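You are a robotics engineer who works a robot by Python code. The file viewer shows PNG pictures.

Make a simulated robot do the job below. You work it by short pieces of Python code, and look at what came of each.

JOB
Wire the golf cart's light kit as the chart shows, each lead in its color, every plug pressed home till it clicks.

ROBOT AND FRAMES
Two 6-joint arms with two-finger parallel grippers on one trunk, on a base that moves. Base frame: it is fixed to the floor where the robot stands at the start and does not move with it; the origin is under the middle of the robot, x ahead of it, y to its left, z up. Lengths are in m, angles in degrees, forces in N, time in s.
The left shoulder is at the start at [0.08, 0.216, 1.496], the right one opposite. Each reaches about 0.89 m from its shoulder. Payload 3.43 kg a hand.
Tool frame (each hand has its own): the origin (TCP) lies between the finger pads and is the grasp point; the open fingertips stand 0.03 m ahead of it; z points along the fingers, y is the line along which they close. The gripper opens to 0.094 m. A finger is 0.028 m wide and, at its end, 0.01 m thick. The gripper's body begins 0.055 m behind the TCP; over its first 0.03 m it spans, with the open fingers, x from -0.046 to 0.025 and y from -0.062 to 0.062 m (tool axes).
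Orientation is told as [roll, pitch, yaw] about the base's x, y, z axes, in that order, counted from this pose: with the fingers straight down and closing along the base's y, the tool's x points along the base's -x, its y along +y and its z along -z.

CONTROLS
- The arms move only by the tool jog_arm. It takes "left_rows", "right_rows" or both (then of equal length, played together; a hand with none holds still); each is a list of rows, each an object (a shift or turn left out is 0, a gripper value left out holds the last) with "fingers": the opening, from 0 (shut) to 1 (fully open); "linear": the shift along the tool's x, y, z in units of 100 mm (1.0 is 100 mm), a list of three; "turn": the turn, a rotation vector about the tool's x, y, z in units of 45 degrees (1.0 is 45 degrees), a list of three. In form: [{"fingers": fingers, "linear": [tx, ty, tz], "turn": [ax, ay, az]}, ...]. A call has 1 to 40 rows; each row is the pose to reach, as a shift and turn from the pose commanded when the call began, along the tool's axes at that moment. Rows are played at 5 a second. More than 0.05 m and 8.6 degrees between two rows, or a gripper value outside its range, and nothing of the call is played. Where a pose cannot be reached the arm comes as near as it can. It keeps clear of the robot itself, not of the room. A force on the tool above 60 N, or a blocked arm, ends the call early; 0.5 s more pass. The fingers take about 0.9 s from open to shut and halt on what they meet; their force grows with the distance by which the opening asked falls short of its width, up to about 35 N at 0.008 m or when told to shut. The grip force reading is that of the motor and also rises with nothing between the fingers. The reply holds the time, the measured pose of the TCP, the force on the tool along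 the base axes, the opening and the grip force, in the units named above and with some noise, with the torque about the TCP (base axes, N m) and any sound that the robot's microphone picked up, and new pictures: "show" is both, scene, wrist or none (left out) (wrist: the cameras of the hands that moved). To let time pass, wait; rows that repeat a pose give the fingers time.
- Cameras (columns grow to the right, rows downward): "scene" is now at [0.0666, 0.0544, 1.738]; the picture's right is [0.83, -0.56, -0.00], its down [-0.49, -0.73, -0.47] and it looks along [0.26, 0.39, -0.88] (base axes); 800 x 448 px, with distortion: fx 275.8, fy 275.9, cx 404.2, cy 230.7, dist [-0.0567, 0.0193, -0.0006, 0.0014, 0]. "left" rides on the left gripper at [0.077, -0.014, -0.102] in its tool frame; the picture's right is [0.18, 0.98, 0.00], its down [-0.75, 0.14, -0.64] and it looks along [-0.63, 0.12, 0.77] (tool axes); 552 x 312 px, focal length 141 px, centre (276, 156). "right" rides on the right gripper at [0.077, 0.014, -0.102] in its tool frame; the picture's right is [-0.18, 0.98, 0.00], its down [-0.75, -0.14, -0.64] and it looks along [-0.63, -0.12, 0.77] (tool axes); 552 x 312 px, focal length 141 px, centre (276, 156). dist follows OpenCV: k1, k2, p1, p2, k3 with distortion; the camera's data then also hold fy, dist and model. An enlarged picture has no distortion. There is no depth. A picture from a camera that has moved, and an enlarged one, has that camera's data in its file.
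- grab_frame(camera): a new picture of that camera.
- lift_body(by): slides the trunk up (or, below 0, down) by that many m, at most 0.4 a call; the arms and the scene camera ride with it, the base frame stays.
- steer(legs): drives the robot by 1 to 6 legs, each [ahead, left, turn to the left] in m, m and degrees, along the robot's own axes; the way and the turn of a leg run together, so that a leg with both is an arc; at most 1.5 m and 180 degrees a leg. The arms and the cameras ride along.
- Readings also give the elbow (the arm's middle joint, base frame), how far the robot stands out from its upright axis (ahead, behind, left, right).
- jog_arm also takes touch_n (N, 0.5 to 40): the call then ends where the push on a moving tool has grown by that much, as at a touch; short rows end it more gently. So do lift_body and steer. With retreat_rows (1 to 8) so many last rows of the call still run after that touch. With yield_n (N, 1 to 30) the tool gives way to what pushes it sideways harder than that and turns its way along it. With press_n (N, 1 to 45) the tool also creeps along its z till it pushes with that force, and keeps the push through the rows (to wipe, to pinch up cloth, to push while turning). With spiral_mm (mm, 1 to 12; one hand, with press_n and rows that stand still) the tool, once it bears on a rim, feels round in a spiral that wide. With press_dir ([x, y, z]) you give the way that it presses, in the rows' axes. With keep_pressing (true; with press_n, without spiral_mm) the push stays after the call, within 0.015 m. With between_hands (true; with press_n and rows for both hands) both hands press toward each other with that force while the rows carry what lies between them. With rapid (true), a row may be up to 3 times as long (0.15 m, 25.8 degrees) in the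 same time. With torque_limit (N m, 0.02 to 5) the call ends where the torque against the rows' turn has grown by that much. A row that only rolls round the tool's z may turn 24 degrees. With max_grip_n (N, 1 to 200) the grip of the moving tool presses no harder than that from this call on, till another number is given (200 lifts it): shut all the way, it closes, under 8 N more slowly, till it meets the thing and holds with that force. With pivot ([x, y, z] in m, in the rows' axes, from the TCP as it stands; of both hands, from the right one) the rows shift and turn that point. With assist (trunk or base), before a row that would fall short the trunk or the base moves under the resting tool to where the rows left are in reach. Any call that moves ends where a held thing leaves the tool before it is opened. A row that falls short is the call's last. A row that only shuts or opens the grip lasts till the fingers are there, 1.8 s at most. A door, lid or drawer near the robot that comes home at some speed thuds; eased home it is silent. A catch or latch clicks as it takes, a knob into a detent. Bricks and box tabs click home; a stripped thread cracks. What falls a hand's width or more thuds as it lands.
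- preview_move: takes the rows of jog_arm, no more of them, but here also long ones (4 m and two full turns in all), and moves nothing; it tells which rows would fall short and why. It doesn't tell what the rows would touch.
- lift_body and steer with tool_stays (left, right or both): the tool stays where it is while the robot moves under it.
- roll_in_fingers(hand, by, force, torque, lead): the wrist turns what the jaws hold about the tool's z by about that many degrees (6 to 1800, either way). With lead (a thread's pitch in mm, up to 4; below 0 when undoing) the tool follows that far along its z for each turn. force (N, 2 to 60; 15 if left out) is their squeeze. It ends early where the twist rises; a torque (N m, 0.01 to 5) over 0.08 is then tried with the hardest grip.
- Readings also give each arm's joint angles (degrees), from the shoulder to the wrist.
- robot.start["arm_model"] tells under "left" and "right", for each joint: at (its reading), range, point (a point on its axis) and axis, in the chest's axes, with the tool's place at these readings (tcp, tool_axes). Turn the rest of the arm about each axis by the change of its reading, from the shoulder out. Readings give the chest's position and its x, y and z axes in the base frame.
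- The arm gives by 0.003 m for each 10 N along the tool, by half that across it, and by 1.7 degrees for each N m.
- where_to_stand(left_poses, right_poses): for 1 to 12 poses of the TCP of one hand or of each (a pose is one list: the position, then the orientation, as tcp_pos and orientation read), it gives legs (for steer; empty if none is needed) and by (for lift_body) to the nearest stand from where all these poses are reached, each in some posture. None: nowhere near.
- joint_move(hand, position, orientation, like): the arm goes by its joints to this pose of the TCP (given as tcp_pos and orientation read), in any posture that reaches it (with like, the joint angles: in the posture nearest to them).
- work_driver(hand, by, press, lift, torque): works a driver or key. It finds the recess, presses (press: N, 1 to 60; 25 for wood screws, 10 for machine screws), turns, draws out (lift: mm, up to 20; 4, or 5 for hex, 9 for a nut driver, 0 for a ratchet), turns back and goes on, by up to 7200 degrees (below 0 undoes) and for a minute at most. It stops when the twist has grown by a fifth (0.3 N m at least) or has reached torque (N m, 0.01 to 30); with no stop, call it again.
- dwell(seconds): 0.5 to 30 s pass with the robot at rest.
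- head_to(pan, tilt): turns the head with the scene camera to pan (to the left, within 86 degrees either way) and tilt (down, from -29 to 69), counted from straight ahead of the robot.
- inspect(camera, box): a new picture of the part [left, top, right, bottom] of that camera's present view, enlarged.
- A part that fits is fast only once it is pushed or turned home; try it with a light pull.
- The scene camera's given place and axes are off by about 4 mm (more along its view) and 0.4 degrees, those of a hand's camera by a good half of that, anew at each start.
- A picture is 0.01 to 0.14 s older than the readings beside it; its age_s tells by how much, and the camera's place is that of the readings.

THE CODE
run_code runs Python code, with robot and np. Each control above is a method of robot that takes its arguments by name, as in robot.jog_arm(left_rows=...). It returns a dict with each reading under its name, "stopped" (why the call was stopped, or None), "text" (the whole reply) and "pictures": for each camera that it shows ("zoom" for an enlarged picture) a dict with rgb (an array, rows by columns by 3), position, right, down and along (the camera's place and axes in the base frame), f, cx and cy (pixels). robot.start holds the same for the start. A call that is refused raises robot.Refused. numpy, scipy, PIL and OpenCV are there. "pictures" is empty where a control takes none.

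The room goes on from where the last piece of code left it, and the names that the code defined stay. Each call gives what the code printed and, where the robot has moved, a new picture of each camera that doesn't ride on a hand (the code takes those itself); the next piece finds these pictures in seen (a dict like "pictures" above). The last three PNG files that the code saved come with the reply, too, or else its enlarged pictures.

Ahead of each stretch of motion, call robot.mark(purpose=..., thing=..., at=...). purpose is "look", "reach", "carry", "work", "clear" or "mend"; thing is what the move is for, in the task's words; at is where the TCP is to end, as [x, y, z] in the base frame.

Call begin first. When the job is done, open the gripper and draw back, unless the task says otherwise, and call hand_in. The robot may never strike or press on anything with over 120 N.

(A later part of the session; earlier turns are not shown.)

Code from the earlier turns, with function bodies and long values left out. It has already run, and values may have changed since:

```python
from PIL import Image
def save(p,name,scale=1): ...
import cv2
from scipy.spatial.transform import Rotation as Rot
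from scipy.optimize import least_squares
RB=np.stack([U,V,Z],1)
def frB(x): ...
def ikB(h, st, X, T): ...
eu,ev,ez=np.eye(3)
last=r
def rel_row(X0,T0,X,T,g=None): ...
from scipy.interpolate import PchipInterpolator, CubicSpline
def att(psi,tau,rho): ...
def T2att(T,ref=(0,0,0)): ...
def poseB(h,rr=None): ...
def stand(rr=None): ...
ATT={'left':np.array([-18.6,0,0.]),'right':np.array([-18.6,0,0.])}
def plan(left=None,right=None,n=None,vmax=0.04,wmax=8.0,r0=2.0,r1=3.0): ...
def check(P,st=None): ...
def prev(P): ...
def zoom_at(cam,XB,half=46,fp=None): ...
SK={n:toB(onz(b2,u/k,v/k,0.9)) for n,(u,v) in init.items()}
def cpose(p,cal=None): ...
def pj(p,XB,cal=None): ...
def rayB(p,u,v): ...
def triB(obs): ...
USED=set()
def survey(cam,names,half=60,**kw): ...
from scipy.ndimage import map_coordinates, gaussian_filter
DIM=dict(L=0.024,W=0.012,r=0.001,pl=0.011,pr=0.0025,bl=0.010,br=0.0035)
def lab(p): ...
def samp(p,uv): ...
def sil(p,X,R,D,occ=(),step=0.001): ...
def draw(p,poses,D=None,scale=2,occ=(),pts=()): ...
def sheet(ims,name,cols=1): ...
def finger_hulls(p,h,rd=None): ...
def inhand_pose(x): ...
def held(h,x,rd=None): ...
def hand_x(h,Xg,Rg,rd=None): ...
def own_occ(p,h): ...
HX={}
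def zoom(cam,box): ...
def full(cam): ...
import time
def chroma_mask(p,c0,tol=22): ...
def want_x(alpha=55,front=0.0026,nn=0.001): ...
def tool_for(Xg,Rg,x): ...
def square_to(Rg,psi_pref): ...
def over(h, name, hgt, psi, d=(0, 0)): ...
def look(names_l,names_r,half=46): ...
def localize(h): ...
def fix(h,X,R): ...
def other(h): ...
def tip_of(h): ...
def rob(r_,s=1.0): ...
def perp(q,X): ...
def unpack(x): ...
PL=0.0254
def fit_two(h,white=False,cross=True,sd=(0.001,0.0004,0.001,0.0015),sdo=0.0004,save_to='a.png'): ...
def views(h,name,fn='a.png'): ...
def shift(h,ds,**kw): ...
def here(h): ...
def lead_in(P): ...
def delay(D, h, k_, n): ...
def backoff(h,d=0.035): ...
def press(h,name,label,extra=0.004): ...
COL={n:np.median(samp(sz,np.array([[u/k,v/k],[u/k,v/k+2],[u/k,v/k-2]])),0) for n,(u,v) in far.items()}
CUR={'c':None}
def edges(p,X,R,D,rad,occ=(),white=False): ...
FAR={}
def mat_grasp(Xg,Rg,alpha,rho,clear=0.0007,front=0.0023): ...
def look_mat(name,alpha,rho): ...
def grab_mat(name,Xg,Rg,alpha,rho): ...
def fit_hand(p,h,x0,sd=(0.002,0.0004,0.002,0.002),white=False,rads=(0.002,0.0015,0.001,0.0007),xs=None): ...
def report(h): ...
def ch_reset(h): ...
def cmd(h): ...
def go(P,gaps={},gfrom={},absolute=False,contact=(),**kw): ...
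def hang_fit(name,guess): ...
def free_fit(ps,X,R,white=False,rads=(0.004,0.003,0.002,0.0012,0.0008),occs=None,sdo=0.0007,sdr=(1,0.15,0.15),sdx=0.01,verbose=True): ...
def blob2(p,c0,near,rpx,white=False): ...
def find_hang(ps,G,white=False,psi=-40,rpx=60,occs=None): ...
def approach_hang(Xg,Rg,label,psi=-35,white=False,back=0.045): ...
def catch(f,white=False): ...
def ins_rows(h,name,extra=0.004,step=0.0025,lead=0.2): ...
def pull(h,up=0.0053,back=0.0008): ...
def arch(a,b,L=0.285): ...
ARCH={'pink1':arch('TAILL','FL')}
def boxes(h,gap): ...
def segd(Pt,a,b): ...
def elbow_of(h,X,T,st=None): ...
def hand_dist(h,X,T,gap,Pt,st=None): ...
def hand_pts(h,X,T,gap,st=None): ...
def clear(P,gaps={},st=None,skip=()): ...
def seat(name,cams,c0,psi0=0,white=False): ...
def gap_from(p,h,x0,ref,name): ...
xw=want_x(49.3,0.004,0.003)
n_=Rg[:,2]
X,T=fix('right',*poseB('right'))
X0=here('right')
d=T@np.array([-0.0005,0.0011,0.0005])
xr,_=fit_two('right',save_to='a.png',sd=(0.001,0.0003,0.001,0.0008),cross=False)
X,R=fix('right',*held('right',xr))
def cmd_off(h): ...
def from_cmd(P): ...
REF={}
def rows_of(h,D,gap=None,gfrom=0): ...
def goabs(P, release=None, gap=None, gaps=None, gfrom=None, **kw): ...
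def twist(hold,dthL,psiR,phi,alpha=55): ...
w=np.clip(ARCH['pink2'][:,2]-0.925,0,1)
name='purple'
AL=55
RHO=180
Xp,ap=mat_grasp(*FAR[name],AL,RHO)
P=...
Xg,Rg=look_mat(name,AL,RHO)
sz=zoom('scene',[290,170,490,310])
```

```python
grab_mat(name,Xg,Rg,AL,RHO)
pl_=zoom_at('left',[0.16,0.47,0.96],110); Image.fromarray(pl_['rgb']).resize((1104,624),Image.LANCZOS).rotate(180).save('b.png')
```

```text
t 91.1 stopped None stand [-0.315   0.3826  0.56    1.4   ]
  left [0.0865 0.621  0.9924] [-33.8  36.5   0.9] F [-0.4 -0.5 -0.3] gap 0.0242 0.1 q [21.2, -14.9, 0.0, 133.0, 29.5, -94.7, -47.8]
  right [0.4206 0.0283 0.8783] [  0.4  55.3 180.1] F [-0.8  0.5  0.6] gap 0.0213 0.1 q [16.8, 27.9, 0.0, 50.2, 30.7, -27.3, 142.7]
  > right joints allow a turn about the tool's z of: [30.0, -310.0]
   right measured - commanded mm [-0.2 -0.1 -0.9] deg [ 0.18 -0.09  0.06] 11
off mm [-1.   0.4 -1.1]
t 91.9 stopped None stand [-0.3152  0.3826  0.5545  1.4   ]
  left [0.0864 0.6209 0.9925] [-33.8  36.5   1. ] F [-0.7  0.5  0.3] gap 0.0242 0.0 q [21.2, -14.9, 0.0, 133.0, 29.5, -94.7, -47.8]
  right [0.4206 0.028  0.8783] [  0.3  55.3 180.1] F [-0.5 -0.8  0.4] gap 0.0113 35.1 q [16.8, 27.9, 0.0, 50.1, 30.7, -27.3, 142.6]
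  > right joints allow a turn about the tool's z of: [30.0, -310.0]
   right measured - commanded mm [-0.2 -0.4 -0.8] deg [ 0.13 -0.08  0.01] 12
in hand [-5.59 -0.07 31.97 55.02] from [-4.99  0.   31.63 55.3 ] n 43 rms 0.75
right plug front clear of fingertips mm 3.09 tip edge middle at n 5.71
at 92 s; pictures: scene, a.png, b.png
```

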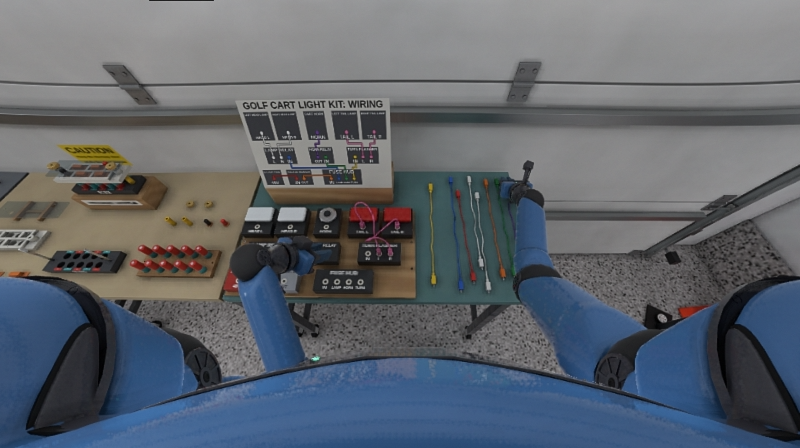

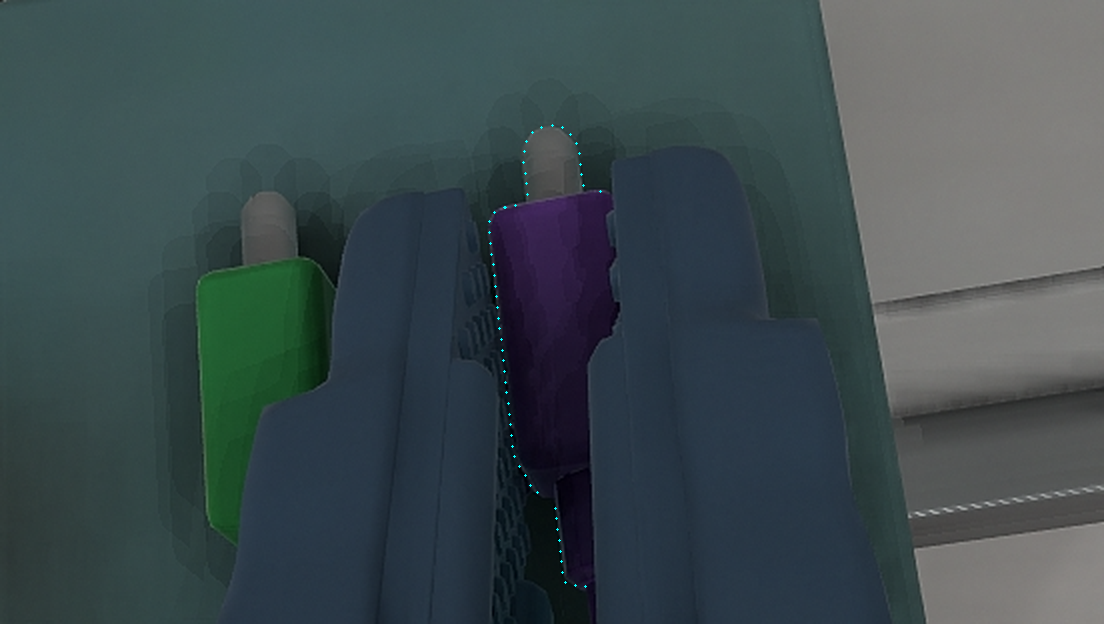

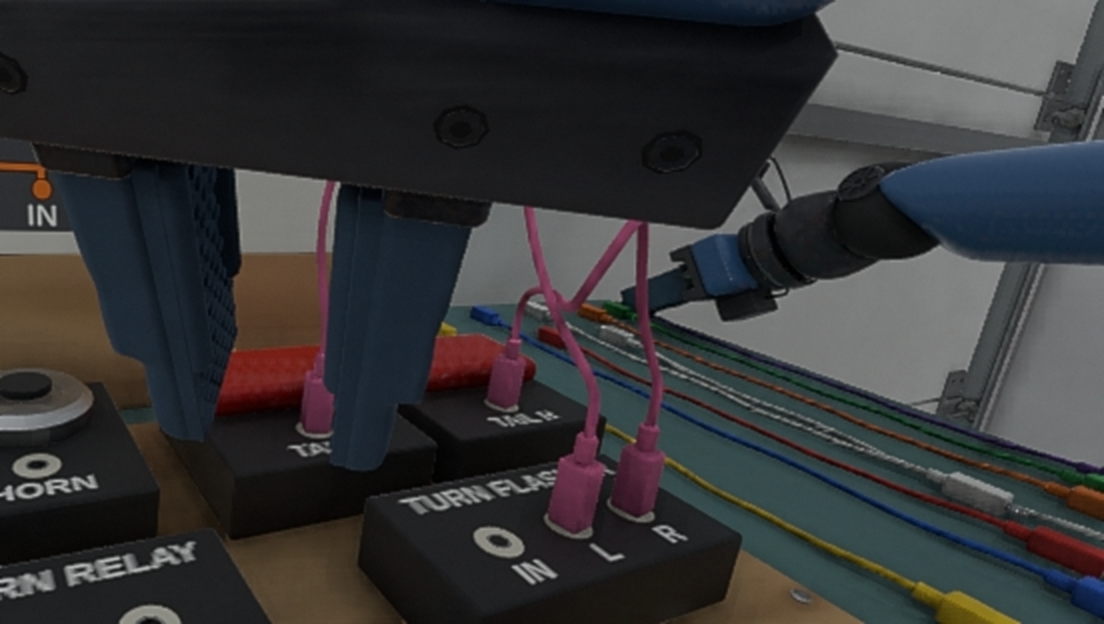

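```python
def unrot(u,v): return ((1103-u)/2,(623-v)/2)
Xt,e=triB([(sz,520/1.6,363/1.6),(pl_,*unrot(565,310))]); print('tip',Xt,e)
def wire_fit(a,b,ctrl,views_,c0,white=False,L=None,it=3):
    # spline from socket a to socket b through free points, drawn to that colour in the pictures
    A=SK[a]+[0,0,0.035]; B=SK[b]+[0,0,0.035]; DT=[]
    for p in views_:
        Lb=lab(p); m=((np.hypot(Lb[...,1],Lb[...,2])<7)&(Lb[...,0]>0.6*np.percentile(Lb[...,0],99.5))) if white else chroma_mask(p,c0)
        DT.append(cv2.distanceTransform((~m).astype(np.uint8),cv2.DIST_L2,5))
    def cv_(x):
        K=np.r_[[A],x.reshape(-1,3),[B]]; s=np.linspace(0,1,len(K)); return CubicSpline(s,K,bc_type=((1,ez*0.28),(1,-ez*0.28)))(np.linspace(0,1,40))
    x0=np.array(ctrl,float).ravel()
    def res(x):
        C=cv_(x); out=[]
        for p,D_ in zip(views_,DT):
            uv=pj(p,C); H,W=D_.shape; ins=(uv[:,0]>0)&(uv[:,0]<W-1)&(uv[:,1]>0)&(uv[:,1]<H-1)
            d=map_coordinates(D_,[uv[:,1],uv[:,0]],order=1,mode='nearest')*np.linalg.norm(C-cpose(p)[0],axis=1)/p['f']/0.003; out.append(np.sqrt(np.log1p(d**2))*ins)
        sg=np.linalg.norm(np.diff(C,axis=0),axis=1)
        return np.r_[np.concatenate(out),(x-x0)/0.03,(sg-(L or 0.285)/39)/0.003]
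    x=least_squares(res,x0,x_scale=1e-2,diff_step=1e-3).x; C=cv_(x)
    return np.r_[[A-ez*z for z in (0.03,0.02,0.01)],C,[B-ez*z for z in (0.01,0.02,0.03)]]
for nm,ob in {'bend':[(sz,672/1.6,252/1.6),(pl_,*unrot(530,293))],'cross':[(sz,590/1.6,345/1.6),(pl_,*unrot(641,225))]}.items(): print(nm,*triB(ob))
o,d=rayB(sz,520/1.6,363/1.6); print([np.round(o+d*(z-o[2])/d[2],3) for z in (0.93,0.97,1.0,1.03)])
print([np.round(2*(np.array([551.5,311.5])-pj(pl_,o+d*(z-o[2])/d[2]))) for z in (0.93,0.97,1.0,1.03)])
```

```text
tip [0.1297 0.4973 0.9741] [0.0004 0.0004]
bend [0.2177 0.4183 0.9503] [0.0008 0.0008]
cross [0.1326 0.4596 0.9987] [0.0043 0.0043]
[array([0.153, 0.505, 0.93 ]), array([0.132, 0.498, 0.97 ]), array([0.117, 0.493, 1.   ]), array([0.101, 0.488, 1.03 ])]
[array([474., 408.]), array([553., 319.]), array([625., 239.]), array([711., 143.])]
at 92 s; pictures: none, as the robot has not moved
```

```python
ARCH['pink2']=wire_fit('TAILR','FR',[(0.212,0.42,0.952),(0.175,0.452,0.955),(0.135,0.492,0.966),(0.122,0.487,0.998),(0.13,0.45,1.0),(0.134,0.435,0.96)],[sz,pl_],COL['pink2'])
ARCH['pink1']=wire_fit('TAILL','FL',arch('TAILL','FL')[3:-3][[6,12,17,22,27,33]]+[0.015,0.003,0],[sz,pl_],COL['pink2'])
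sheet([draw(sz,[],pts=np.r_[ARCH['pink1'],ARCH['pink2']],scale=0.69),draw(pl_,[],pts=np.r_[ARCH['pink1'],ARCH['pink2']],scale=1).rotate(180)],'c.png',2)
P=plan(right=[((0.414,0.028,0.935),(0,55,178)),((0.25,0.055,1.14),(45,64,125)),((0.225,0.08,1.24),(66,67,107)),((0.20,0.21,1.29),(75,68,100))],left=[((0.055,0.52,0.99),(-34,36,0)),((0.06,0.42,0.99),(-38,35,0)),((0.12,0.29,1.0),(-42,35,0))],vmax=0.03,r1=6)
check(P); clear(P,{'left':0.044}); prev(P)
```

```text
left 27 rows; margin 8.2 max step 4.5 end [-41.   4.   0. 116.   1. -85.  -1.]
right 27 rows; margin 0.2 max step 9.0 end [  21.   31.    0.  119.   83. -112.   68.]
   left to pink2 26 mm fingers row 10 | end 100 body
   hands apart 157 mm body row 26
every row is in reach
at 92 s; pictures: scene, c.png
```

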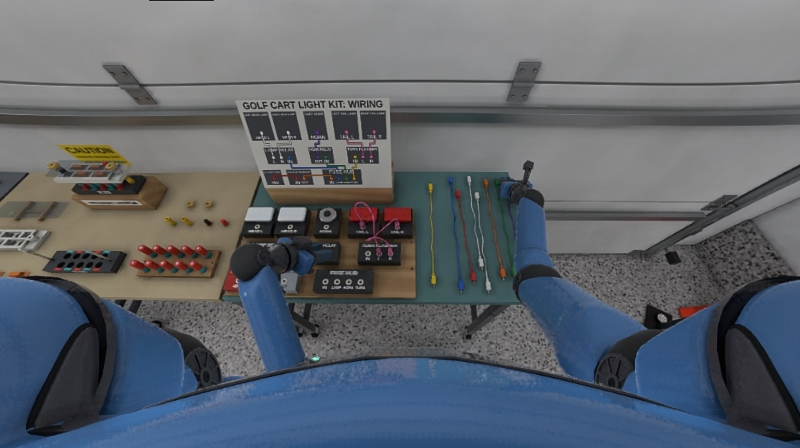

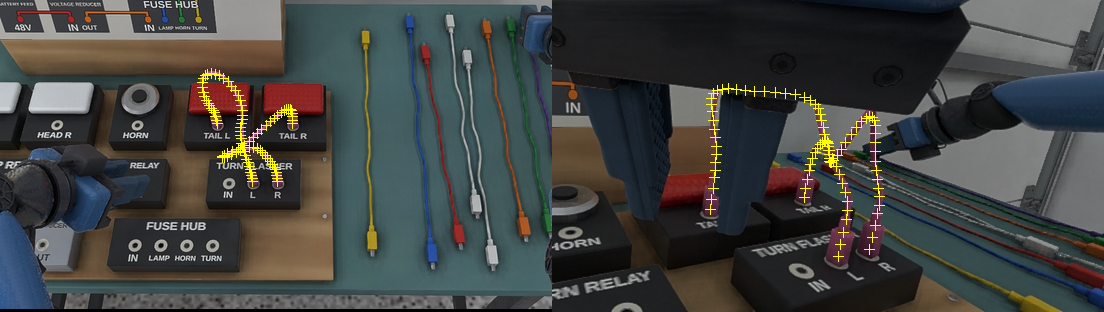

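```python
P=plan(right=[((0.414,0.028,0.935),(0,55,178)),((0.255,0.055,1.14),(42,69,127)),((0.23,0.08,1.24),(62,75,108)),((0.20,0.21,1.29),(75,74,100))],left=[((0.055,0.52,0.99),(-34,36,0)),((0.06,0.42,0.99),(-38,35,0)),((0.12,0.29,1.0),(-42,35,0))],vmax=0.03,r1=6)
check(P)
robot.mark(purpose='carry',thing='purple lead',at=frB([0.20,0.21,1.29]).tolist())
goabs(P,gaps={'left':0.044})
def hang_guess(length):
    X,R=held('right',HX['right']); e=-R[:,0]; top=X+e*0.0223; eh=e*[1,1,0]/np.linalg.norm(e[:2])
    return top+eh*0.043-ez*(length-0.044-0.012*(1+e[2]*2))
time.sleep(2.0)
G=hang_guess(0.353); print(G); hs,hr=hang_fit(name,G); hl=zoom_at('left',G,60)
sheet([draw(hs,[],pts=[G],scale=0.69),draw(hr,[],pts=[G],scale=1),draw(hl,[],pts=[G],scale=1).rotate(180)],'a.png',2)
```

```text
left 26 rows; margin 8.2 max step 4.7 end [-41.   4.   0. 116.   1. -85.  -1.]
right 26 rows; margin 6.6 max step 9.3 end [  22.   29.    0.  118.   86. -107.   66.]
t 97.5 stopped None stand [-0.315   0.3826  0.56    1.4   ]
  left [0.1204 0.2912 1.0016] [-42.3  35.1   0. ] F [0.5 0.  0.1] gap 0.0444 0.1 q [-40.8, 3.9, 0.0, 116.3, 1.1, -85.2, -1.7]
  right [0.2003 0.2101 1.29  ] [ 74.9  74.2 100. ] F [ 0.1  0.4 -0.2] gap 0.0112 35.2 q [21.8, 28.7, 0.0, 118.3, 86.3, -106.6, 65.5]
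  > left joints allow a turn about the tool's z of: [170.0, -170.0]
  > right joints allow a turn about the tool's z of: [100.0, -230.0]
   left measured - commanded mm [0.4 1.  1.4] deg [-0.04 -0.06 -0.25] 9
   right measured - commanded mm [0.3 0.2 0. ] deg [ 0.14 -0.04 -0.06] 13
[0.2354 0.1768 0.9892]
at 100 s; pictures: scene, a.png
```

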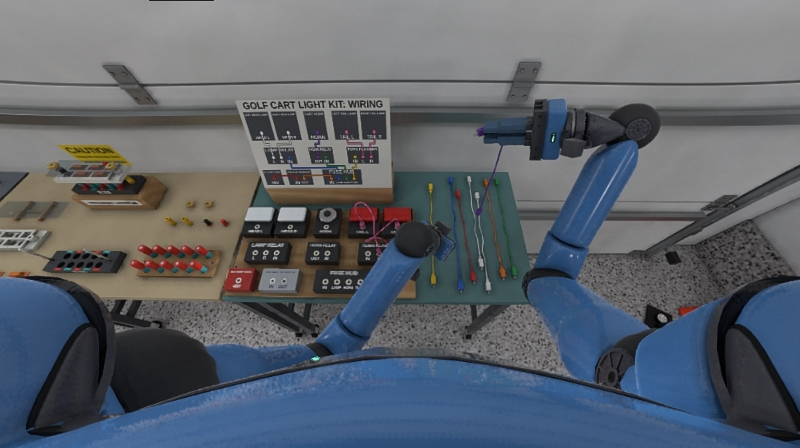

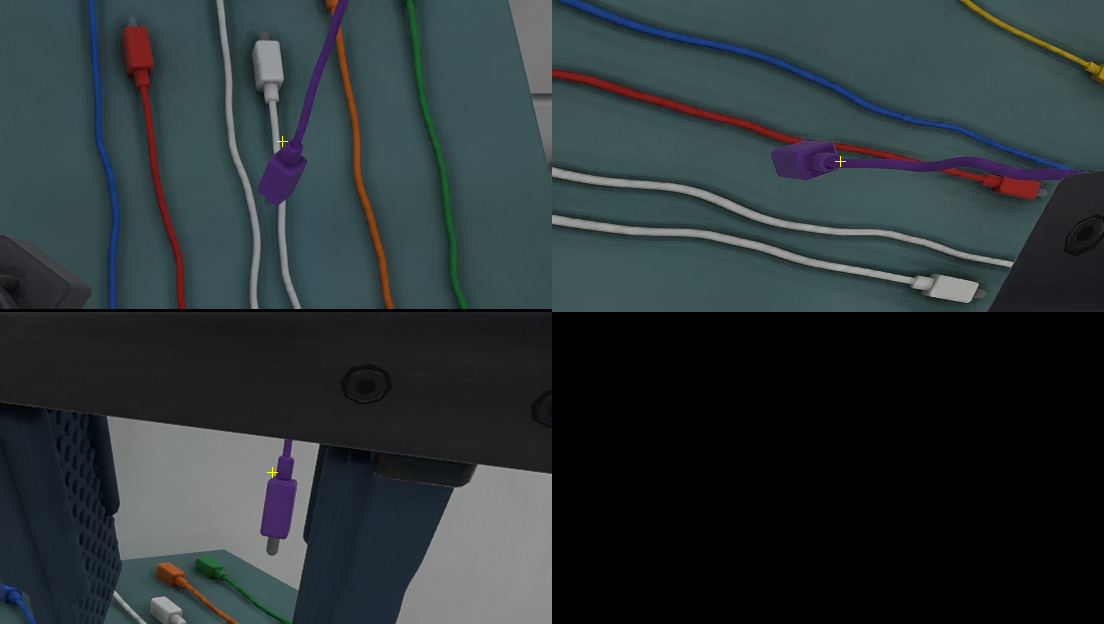

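```python
Xg,Rg=find_hang([hs,hr,hl],G,rpx=90)
f=approach_hang(Xg,Rg,'purple lead, hanging plug',psi=-40)
```

```text
blob [0.229  0.1753 0.9752] [0.7 0.5 0.3]
plug [0.229  0.1744 0.9734] axis [-0.002  0.017 -1.   ] face -45.1 n [67, 65, 101] rms 0.3 off [1.1 0.9 0.8 1.3]
plug [0.229  0.1744 0.9734] axis [-0.002  0.017 -1.   ] face -45.1 n [66, 65, 101] rms 0.3 off [1.1 0.9 0.8 1.3]
plug [0.2285 0.1747 0.9744] axis [ 0.007  0.011 -1.   ] face -41.6 n [67, 59, 102] rms 0.5 off [0.7 0.8 1.  0.4]
[0.2162 0.187  0.9962] [-44.1686  34.2341   1.141 ]
left 8 rows; margin 29.7 max step 5.6 end [-42.  25.   0.  86.   1. -77.  -3.]
t 102.1 stopped None stand [-0.3149  0.3826  0.5618  1.4   ]
  left [0.2163 0.1851 0.997 ] [-44.1  34.3   0.8] F [ 0.3 -0.2  0.2] gap 0.0444 0.1 q [-42.6, 25.3, 0.0, 85.3, 1.2, -76.3, -2.9]
  right [0.2005 0.2099 1.2899] [ 75.1  74.2 100.1] F [ 0.3 -0.  -0.1] gap 0.0112 34.9 q [21.8, 28.7, 0.0, 118.2, 86.3, -106.6, 65.5]
  > left joints allow a turn about the tool's z of: [170.0, -170.0]
   left measured - commanded mm [ 0.  -1.1  2. ] deg [-0.18  0.01  0.03] 10
plug [0.2331 0.1761 0.9749] axis [-0.061 -0.078 -0.995] face -72.5 n [46] rms 1.37 off []
plug in tool mm [-2.6  5.3 28.6] slant 56.37670755644874
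at 102 s; pictures: scene, b.png, a.png
```

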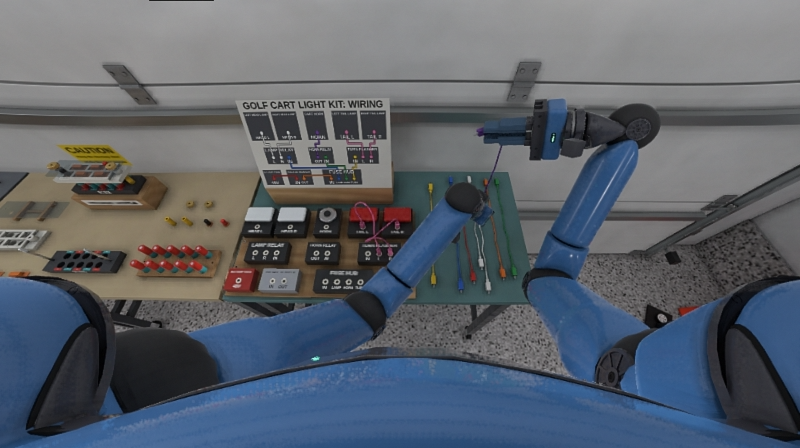

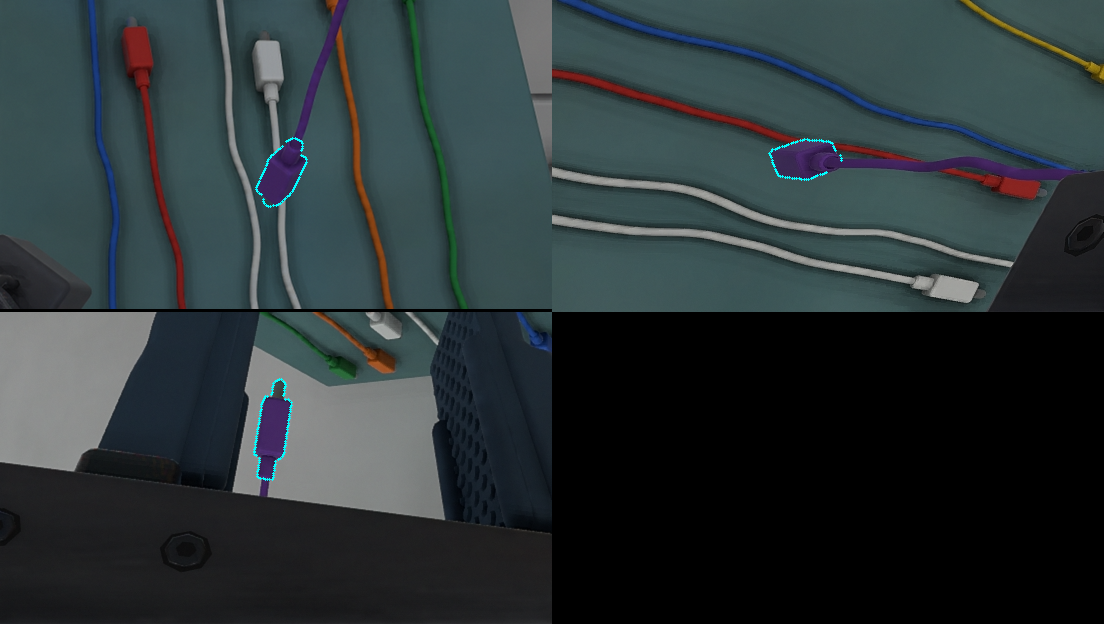

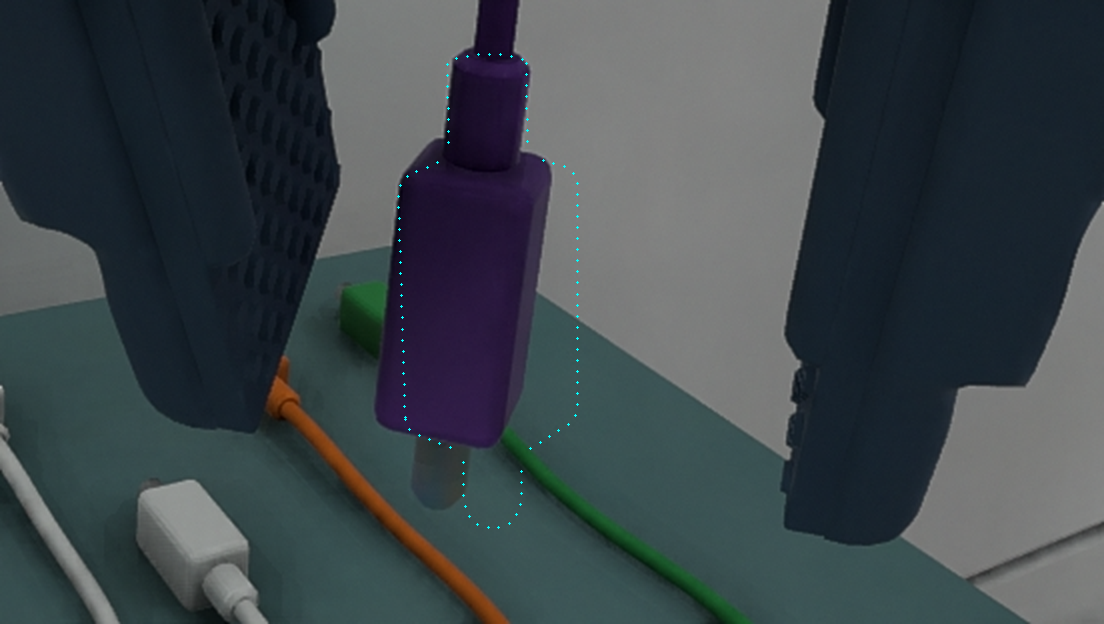

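```python
def refit_hang(Xg,Rg,white=False):
    hl=zoom_at('left',Xg,46); uv=blob2(hl,CUR['c'],pj(hl,Xg),110,white); o,d=rayB(hl,*uv); X0=o+d*((Xg-o)@d)
    f=free_fit([hl],X0,Rg,white,occs=[finger_hulls(hl,'left')],sdr=(0.15,0.03,0.03),sdx=0.005,rads=(0.004,0.003,0.002,0.0012,0.0008))
    draw(hl,[f[2][0]]).rotate(180).save('a.png'); X,T=poseB('left'); print('plug in tool mm',np.round(T.T@(f[0]-X)*1000,1),'slant',round(hand_x('left',f[0],f[1])[3]*1000,1)); return f
def approach_hang(Xg,Rg,label,psi=-35,white=False,back=0.045):
    Rg=square_to(Rg,psi); Xp,Tp=tool_for(Xg,Rg,want_x()); ap=T2att(Tp,(psi,35,0)); ap[2]=np.clip(ap[2],-3,3); print(Xp,ap)
    P=plan(left=[(Xp+Rg[:,2]*back+[0,0,0.008],ap),(Xp,ap)],vmax=0.03); check(P); clear(P)
    robot.mark(purpose='reach',thing=label,at=frB(Xp).tolist()); goabs(P)
    return refit_hang(Xg,Rg,white)
Rg=square_to(Rg,-40); f=refit_hang(Xg,Rg); f=refit_hang(f[0],f[1])
```

```text
plug [0.2311 0.1806 0.9708] axis [ 0.112 -0.082 -0.99 ] face -38.4 n [53] rms 1.18 off []
plug in tool mm [ 3.5  7.  29.4] slant 63.6
plug [0.2301 0.1815 0.9725] axis [ 0.193 -0.11  -0.975] face -37.0 n [57] rms 1.16 off []
plug in tool mm [ 3.6  7.  27.3] slant 68.1
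at 102 s; pictures: a.png
```

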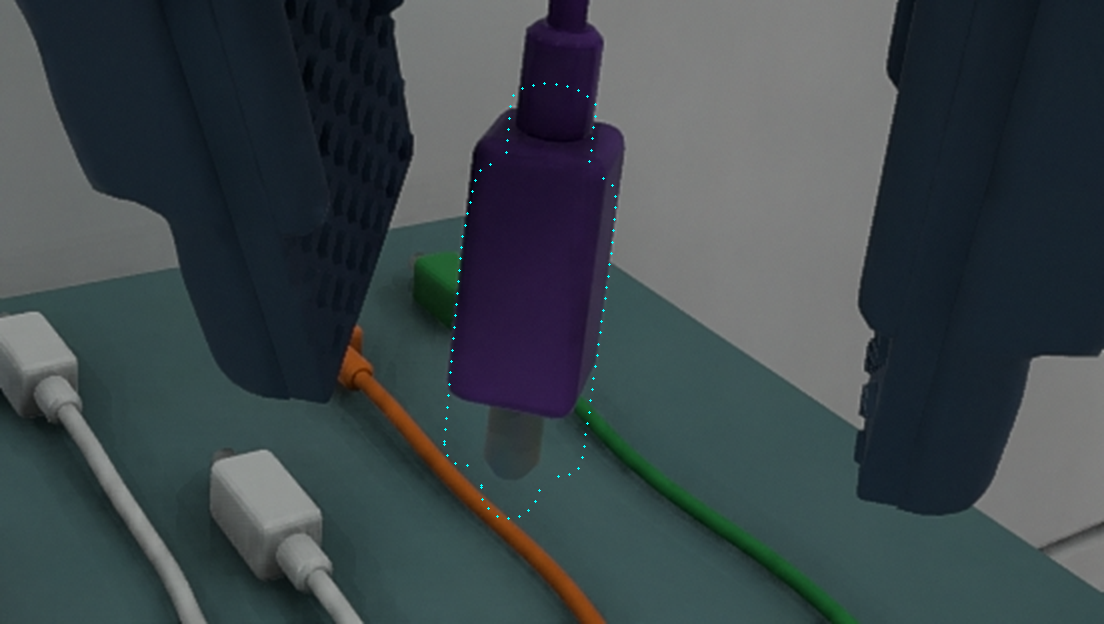

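```python
def coarse(p,X,R,rng=0.012,occ=(),white=False):
    S,sc=sil(p,X,R,DIM,()); q=np.array([s[4] for s in S]); nr=np.array([s[5] for s in S]); body=np.array([s[0]!=1 for s in S])
    st_=max(1.0,0.0004*sc); g=np.arange(-rng*sc,rng*sc+1,st_); sh=np.stack(np.meshgrid(g,g),-1).reshape(-1,1,2); dl=max(1.5,0.0005*sc)
    A=samp(p,q[None]+sh-nr[None]*dl); B=samp(p,q[None]+sh+nr[None]*dl)
    if white: v=(np.log(A[...,0]+3)-np.log(B[...,0]+3))*30
    else: v=(A[...,1:]-B[...,1:])@(CUR['c'][1:]/np.linalg.norm(CUR['c'][1:]))
    sc_=np.clip(v[:,body],-10,15).mean(1); d=sh[np.argmax(sc_),0]; o,dd=rayB(p,*(pj(p,X)+d)); return o+dd*np.linalg.norm(X-o)
def refit_hang(Xg,Rg,white=False):
    hl=zoom_at('left',Xg,46); X0=coarse(hl,Xg,Rg,white=white)
    f=free_fit([hl],X0,Rg,white,occs=[finger_hulls(hl,'left')],sdr=(0.15,0.02,0.02),sdx=0.005,rads=(0.002,0.0015,0.001,0.0008))
    draw(hl,[f[2][0]]).rotate(180).save('a.png'); X,T=poseB('left'); print('plug in tool mm',np.round(T.T@(f[0]-X)*1000,1),'slant',round(hand_x('left',f[0],f[1])[3]*1000,1)); return f
f=refit_hang(Xg,Rg); f=refit_hang(f[0],f[1])
```

```text
plug [0.2383 0.1755 0.9735] axis [ 0.016  0.031 -0.999] face -45.3 n [99] rms 0.52 off []
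plug in tool mm [-5.3  8.5 32.1] slant 55.1
plug [0.2384 0.1754 0.9735] axis [ 0.016  0.031 -0.999] face -45.2 n [99] rms 0.51 off []
plug in tool mm [-5.3  8.5 32.1] slant 55.1
at 102 s; pictures: a.png
```

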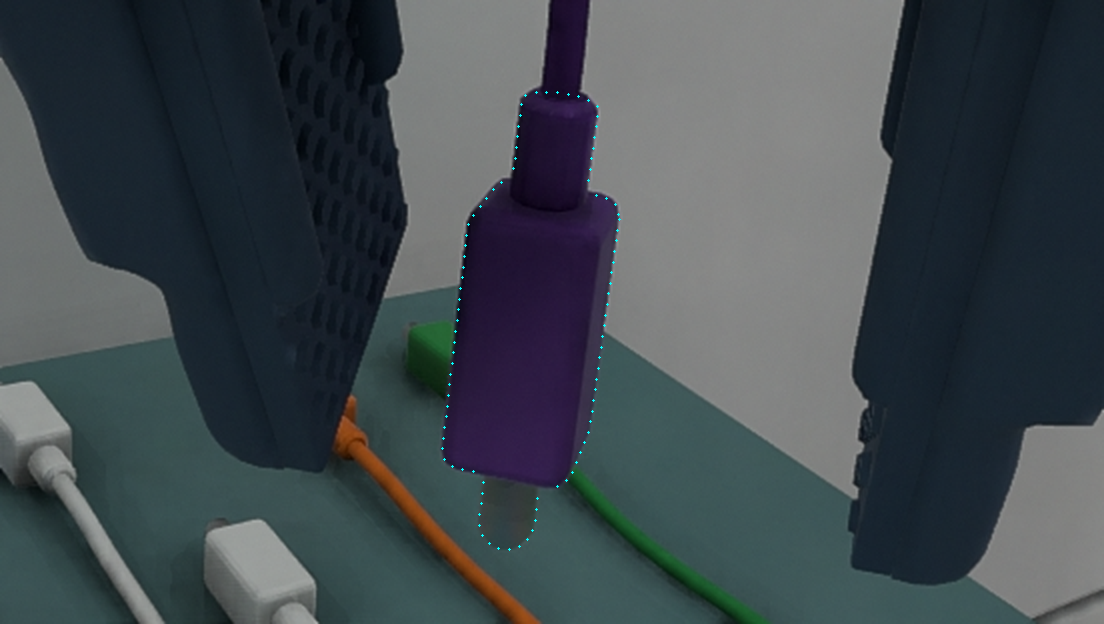

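```python
def catch(f,white=False):
    xw=want_x(); sl=hand_x('left',f[0],f[1])[3]; X,T=poseB('left'); a0=T2att(T,ATT['left']); Xn=f[0]-T@xw[:3]; far_=np.linalg.norm(Xn-X)>0.004
    go({'left':np.array([np.r_[Xn,a0]]*(3 if far_ else 2))},gaps={'left':0.0},gfrom={'left':1 if far_ else 0})
    hl=zoom_at('left',f[0],46); HX['left']=fit_hand(hl,'left',np.r_[xw[:3],0.5*(sl+0.055)],sd=(0.002,0.0004,0.002,0.0012),white=white,rads=(0.003,0.002,0.0015,0.001,0.0007)); report('left')
    draw(hl,[held('left',HX['left'])],occ=own_occ(hl,'left')).rotate(180).save('b.png')
    return 0.0105<last['left_finger_gap']<0.0122
def boot(h,d):
    c,R=inhand_pose(HX[h]); return d[:3]+att(*d[3:])@(c-R[:,0]*0.0223)
def spans(P,fixed=None):
    n=len(next(iter(P.values()))); B={h:np.array([boot(h,d) for d in (P[h] if h in P else [here(h)]*n)]) for h in ('left','right')}
    if fixed: B[fixed[0]]=np.array([SK[fixed[1]]+[0,0,0.035]]*n)
    print('   boot to boot mm',np.round(np.linalg.norm(B['left']-B['right'],axis=1)*1000).astype(int).tolist())
assert catch(f)
P=plan(left=[((0.13,0.30,1.0),(-36,35,0)),((0.062,0.43,0.995),(-26,35,0)),((0.065,0.55,0.995),(-16,35,0)),over('left','HORN',0.04,-12,(-0.035,-0.004)),over('left','HORN',0.010,-12)],
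       right=[((0.16,0.17,1.19),(70,62,70)),((0.08,0.25,1.07),(55,45,25)),((0.04,0.39,1.01),(35,37,3)),over('right',(0.062,0.49,0.93),0.0,28)],vmax=0.035,r1=4)
check(P); clear(P); spans(P); prev(P)
```

```text
t 103.1 stopped None stand [-0.3149  0.3825  0.56    1.4   ]
  left [0.2245 0.1882 0.9957] [-44.1  34.3   1. ] F [0.2 0.2 0.3] gap 0.0114 35.2 q [-41.6, 26.0, 0.0, 84.1, 1.8, -75.8, -3.9]
  right [0.2005 0.2098 1.2899] [ 74.9  74.2 100. ] F [-0.5 -0.9 -0.4] gap 0.0112 34.8 q [21.8, 28.7, 0.0, 118.2, 86.3, -106.6, 65.5]
  > left joints allow a turn about the tool's z of: [160.0, -170.0]
   left measured - commanded mm [-0.9 -0.8  1.2] deg [-0.12 -0.06 -0.04] 11
in hand [-3.3  -0.41 28.1  55.95] from [-2.01  0.   28.88 55.03] n 30 rms 0.5
left plug front clear of fingertips mm 1.44 tip edge middle at n 1.67
left 21 rows; margin 6.8 max step 8.5 end [ 12.  -1.   0. 111.  14. -79. -23.]
right 21 rows; margin -1.0 max step 11.6 end [-56.  -5.   0. 121. -16. -85.  25.]
   hands apart 73 mm forearm row 0
   boot to boot mm [279, 258, 238, 226, 220, 218, 219, 220, 220, 220, 222, 225, 229, 232, 232, 232, 231, 230, 228, 227, 226]
right hand would fall short: row 6, 7 (row 6: joint 5 at its end (1 is at the shoulder); short by 0.024 m and 7.0 degrees; the last pose is in reach with the trunk moved by -0.15 m; with assist the robot looks for a place from which the rows are in reach)
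at 103 s; pictures: scene, b.png
```

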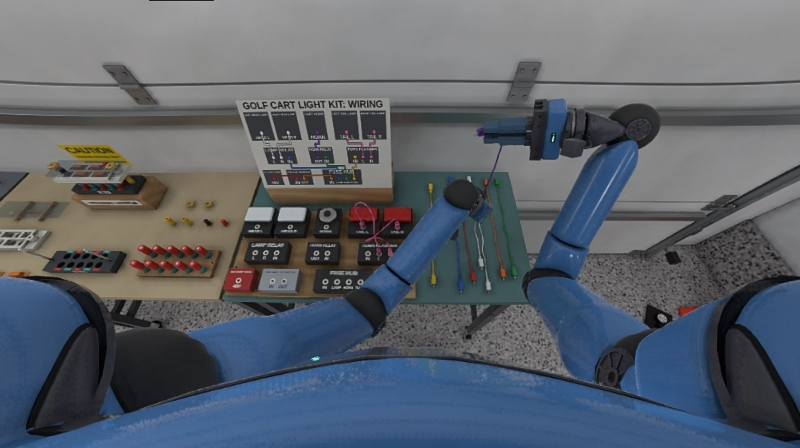

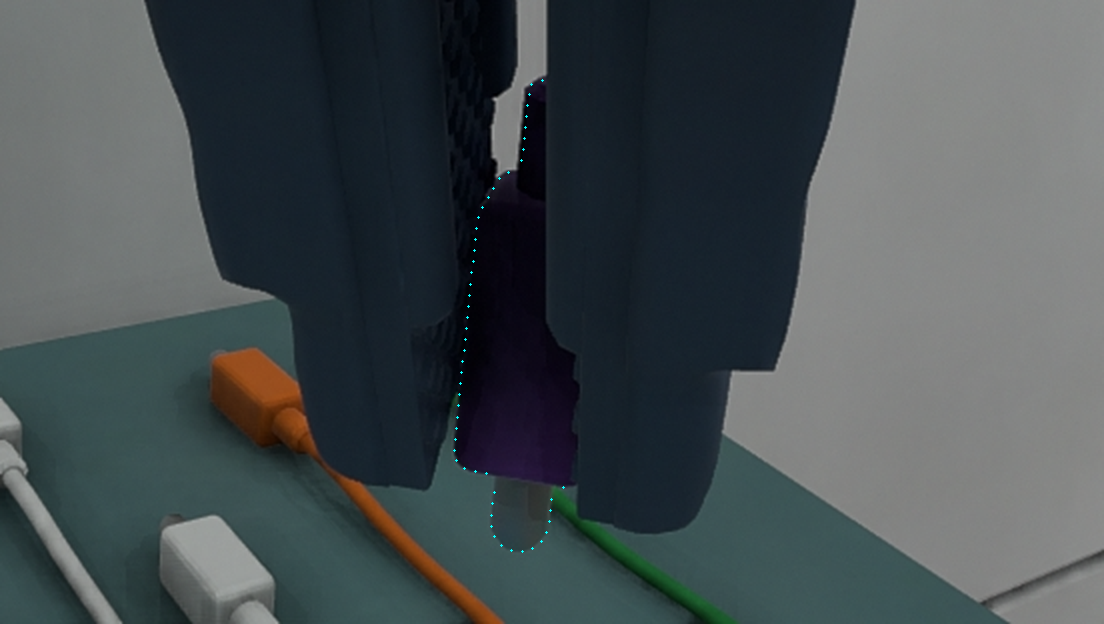

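```python
def want_x(alpha=55,front=0.0032,nn=0.001):
    al=np.radians(alpha); a=np.array([np.cos(al),np.sin(al)]); n=np.array([np.sin(al),-np.cos(al)])
    c=np.linalg.solve(np.array([a,n]),[a@[0.014,0.03]-(PL/2-front),n@[0,0.03]-nn]); return np.array([c[0],0,c[1],alpha/1000])
def reach_ok(P):
    kw={h+'_rows':rows_of(h,D[np.unique(np.linspace(0,len(D)-1,min(40,len(D))).astype(int))]) for h,D in P.items()}
    t=robot.preview_move(**kw)['text']; print(t); return 'every row is in reach' in t
P=plan(left=[((0.13,0.30,1.0),(-36,35,0)),((0.062,0.43,0.995),(-26,35,0)),((0.065,0.55,0.995),(-16,35,0)),over('left','HORN',0.04,-12,(-0.035,-0.004)),over('left','HORN',0.010,-12)],
       right=[((0.175,0.17,1.18),(68,70,72)),((0.10,0.25,1.05),(52,52,27)),((0.05,0.39,1.0),(35,39,3)),over('right',(0.062,0.49,0.93),0.0,28)],vmax=0.035,r1=4)
check(P); clear(P); spans(P); assert reach_ok(P)
robot.mark(purpose='carry',thing='purple lead to HORN',at=frB(P['left'][-1,:3]).tolist())
goabs(P)
look(['HORN','HEADR'],['HORN','HRIN','FIN']); localize('left'); localize('right')
HX['left'],_=fit_two('left',save_to='a.png'); report('left')
sz=zoom('scene',[250,170,450,310]); save(sz,'c.png',1.6)
D,Xhome=ins_rows('left','HORN')
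```

```text
left 21 rows; margin 6.8 max step 8.5 end [ 12.  -1.   0. 111.  14. -79. -23.]
right 21 rows; margin 7.0 max step 11.3 end [-56.  -5.   0. 121. -16. -85.  25.]
   hands apart 73 mm forearm row 0
   boot to boot mm [279, 256, 232, 217, 211, 209, 210, 213, 216, 218, 220, 224, 228, 230, 229, 229, 229, 229, 227, 227, 226]
every row is in reach
t 107.8 stopped None stand [-0.315   0.3826  0.5618  1.4   ]
  left [0.207  0.6483 0.9432] [-12.1  34.2  -0.1] F [-0.2  0.8 -0.8] gap 0.0112 35.3 q [11.8, -1.2, 0.0, 111.5, 13.7, -78.8, -23.1]
  right [0.0398 0.4785 0.9765] [27.8 35.  -0.4] F [0.2 0.3 0.6] gap 0.0112 34.9 q [-55.9, -4.9, 0.0, 121.4, -16.1, -85.1, 25.1]
  > left joints allow a turn about the tool's z of: [150.0, -190.0]
  > right joints allow a turn about the tool's z of: [140.0, -190.0]
   left measured - commanded mm [-0.3  0.4  0.5] deg [-0.08 -0.09  0.01] 12
   right measured - commanded mm [-1.7 -0.7  1. ] deg [-0.22 -0.09  0.16] 14
left 133 [('HORN', [0.7, -0.1], 0.96)]
left 134 [('HEADR', [0.8, 0.1], 0.96)]
right 135 [('HORN', [-0.9, 0.0], 0.93), ('HROUT', [-0.6, 0.1], 0.94), ('HRIN', [-0.6, 0.2], 0.95), ('HEADR', [-1.3, -0.4], 0.91)]
right 136 [('HORN', [-0.9, 0.0], 0.92), ('HROUT', [-0.6, 0.1], 0.94), ('HRIN', [-0.6, 0.2], 0.95), ('HEADR', [-1.3, -0.4], 0.91)]
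right 137 [('FIN', [-0.3, 0.3], 0.95)]
left located: shift mm [-0.42  0.13 -0.21] turn 0.01 n 2 rms 0.17
right located: shift mm [ 0.3  -0.33  0.07] turn 0.02 n 9 rms 0.14
left in hand [-3.55 -0.19 28.57 55.8  -0.14 -0.21] n 28 13 rms 0.72
left plug front clear of fingertips mm 1.65 tip edge middle at n 2.14
tip over socket mm [-0.2   0.62 10.15] axis [-0.001 -0.001 -1.   ]
at 108 s; pictures: scene, a.png, c.png
```

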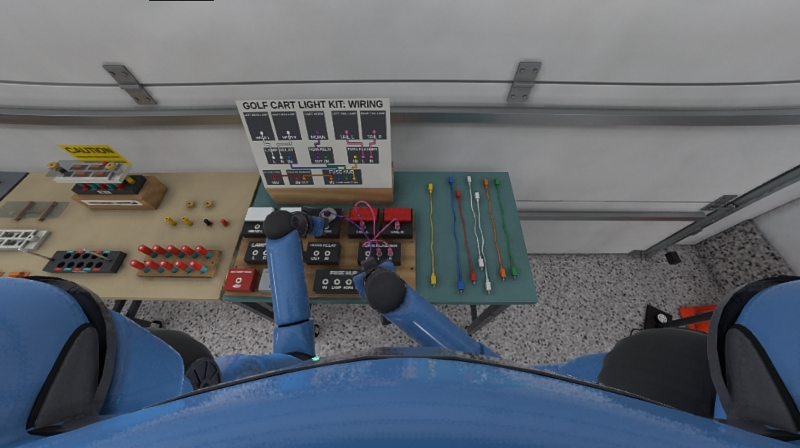

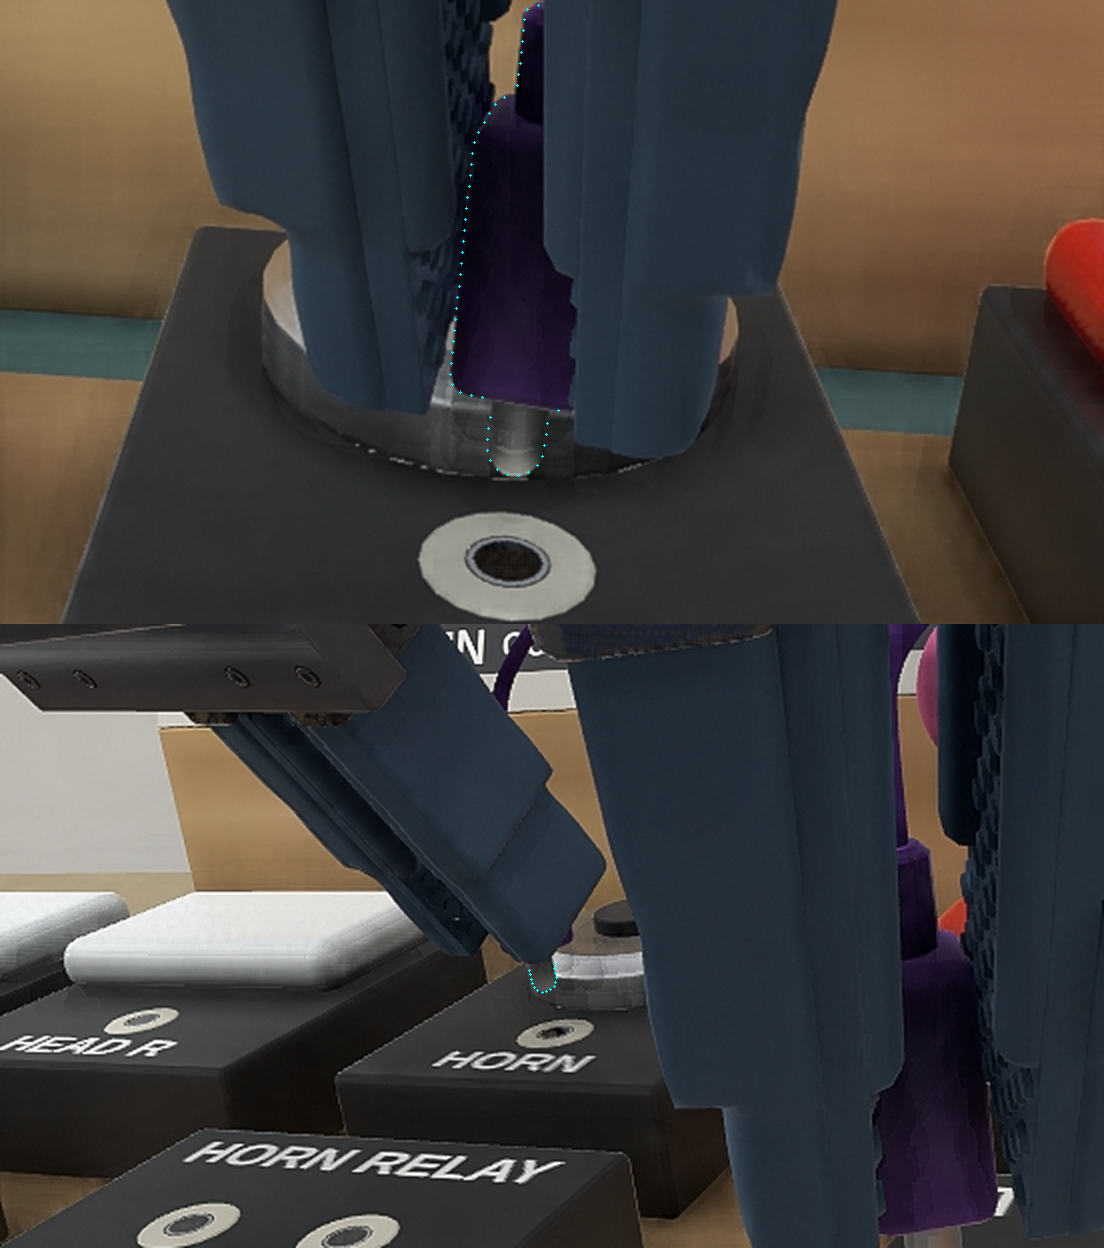

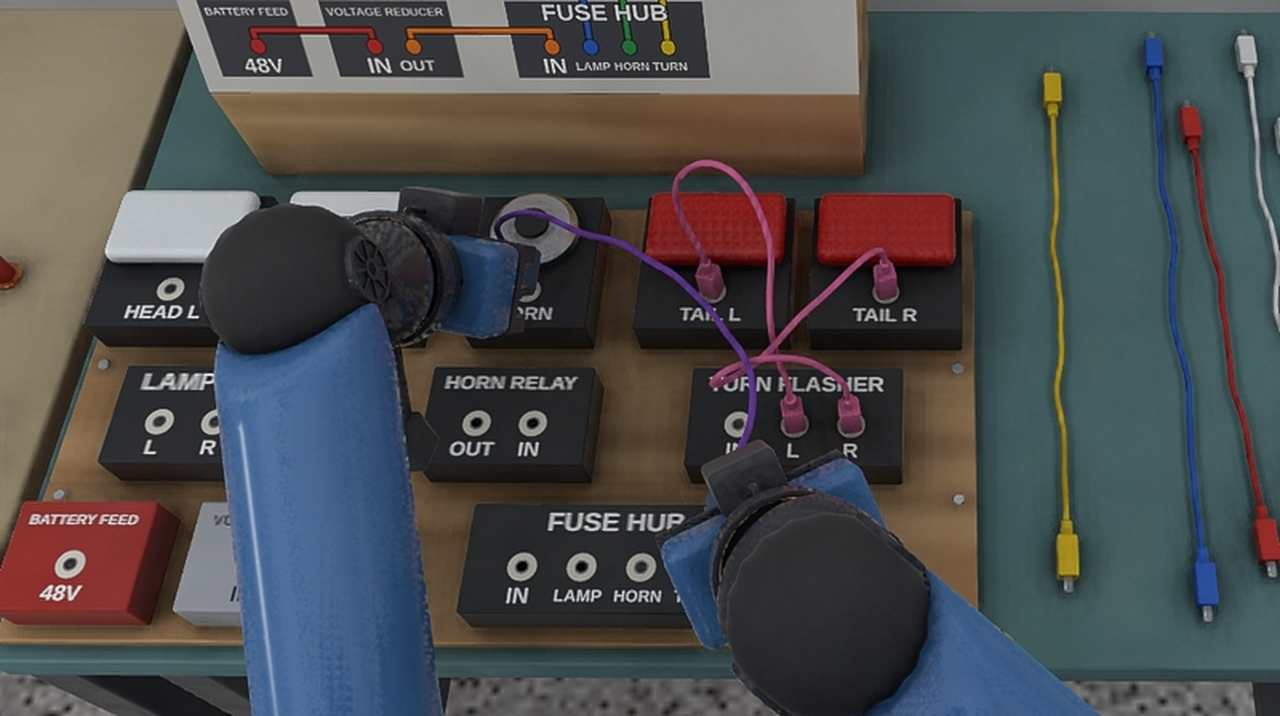

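```python
def press(h,name,label,extra=0.0058):
    D,Xhome=ins_rows(h,name,extra,lead=0.12)
    robot.mark(purpose='work',thing=label,at=frB(Xhome).tolist())
    rr=go({h:np.r_[D,D[-1:]]},touch_n=25); e=poseB(h)[0]-Xhome; print('from home mm',np.round(e*1000,2))
    ok='snap' in rr['text'] and not rr['stopped']
    if ok:
        USED.add(name); fz=(np.array(rr[h+'_force'])@RB)[2]
        robot.mark(purpose='work',thing='light pull on the '+label,at=frB(Xhome).tolist())
        rr=pull(h,up=float(np.clip((fz+3.0)/2000,0.006,0.009)),back=0.0006); print('after pull, from home mm',np.round((poseB(h)[0]-Xhome)*1000,2))
    return ok
def depth(h,name,refs,white=False):
    survey(h,refs,half=46,srch=0.005,thr=0.85,verbose=False); localize(h)
    x,ims=fit_two(h,white,cross=False,sd=(0.0005,0.0003,0.0005,0.0008),save_to=None); X,R=fix(h,*held(h,x)); print(name,'front face over socket mm',np.round((X+R[:,0]*PL/2-SK[name])*1000,2))
    q=zoom_at(other(h),SK[name]+[0,0,0.01],46); sheet([ims[0].resize((552,312)),Image.fromarray(q['rgb']).rotate(180)],'a.png',2)
press('left','HORN','purple plug into HORN')
depth('left','HORN',['HEADR','HEADL','HRIN'])
```

```text
tip over socket mm [-0.2   0.62 10.15] axis [-0.001 -0.001 -1.   ]
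t 110.1 stopped None stand [-0.3164  0.3832  0.5727  1.4004]
  left [0.2064 0.6482 0.9237] [-11.6  34.9   0.4] F [-0.6  2.7 10.6] gap 0.0112 35.1 q [11.6, -2.1, 0.0, 108.5, 13.9, -74.4, -24.0]
  right [0.0397 0.479  0.9771] [27.8 35.1 -0.4] F [ 0.4 -0.8  0.3] gap 0.0112 33.9 q [-55.8, -4.9, 0.0, 121.4, -16.0, -85.0, 25.0]
  > left joints allow a turn about the tool's z of: [140.0, -190.0]
  > heard: snap
   left measured - commanded mm [-1.7  1.   6.9] deg [-0.02 -0.79  0.07] 13
from home mm [-0.75  0.53  0.56]
t 111.0 stopped None stand [-0.3149  0.3849  0.5545  1.4015]
  left [0.2075 0.6477 0.9237] [-12.1  34.1  -0.1] F [ 1.4  0.3 -1.2] gap 0.0112 34.5 q [11.6, -1.9, 0.0, 108.6, 13.8, -75.4, -23.9]
  right [0.0412 0.479  0.9768] [27.9 35.1 -0.5] F [ 1.2  0.  -0.7] gap 0.0112 35.7 q [-55.8, -4.9, 0.0, 121.5, -16.0, -85.1, 25.0]
  > left joints allow a turn about the tool's z of: [140.0, -190.0]
   left measured - commanded mm [-0.   0.4  0.1] deg [-0.1  -0.02  0.  ] 14
after pull, from home mm [0.39 0.05 0.58]
left located: shift mm [-0.93  0.06 -0.55] turn 0.02 n 3 rms 0.2
left in hand [-3.67 -0.2  28.53 56.53  0.    0.  ] n 28 0 rms 0.63
HORN front face over socket mm [ 0.07 -0.1   0.33]
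at 111 s; pictures: scene, a.png
```

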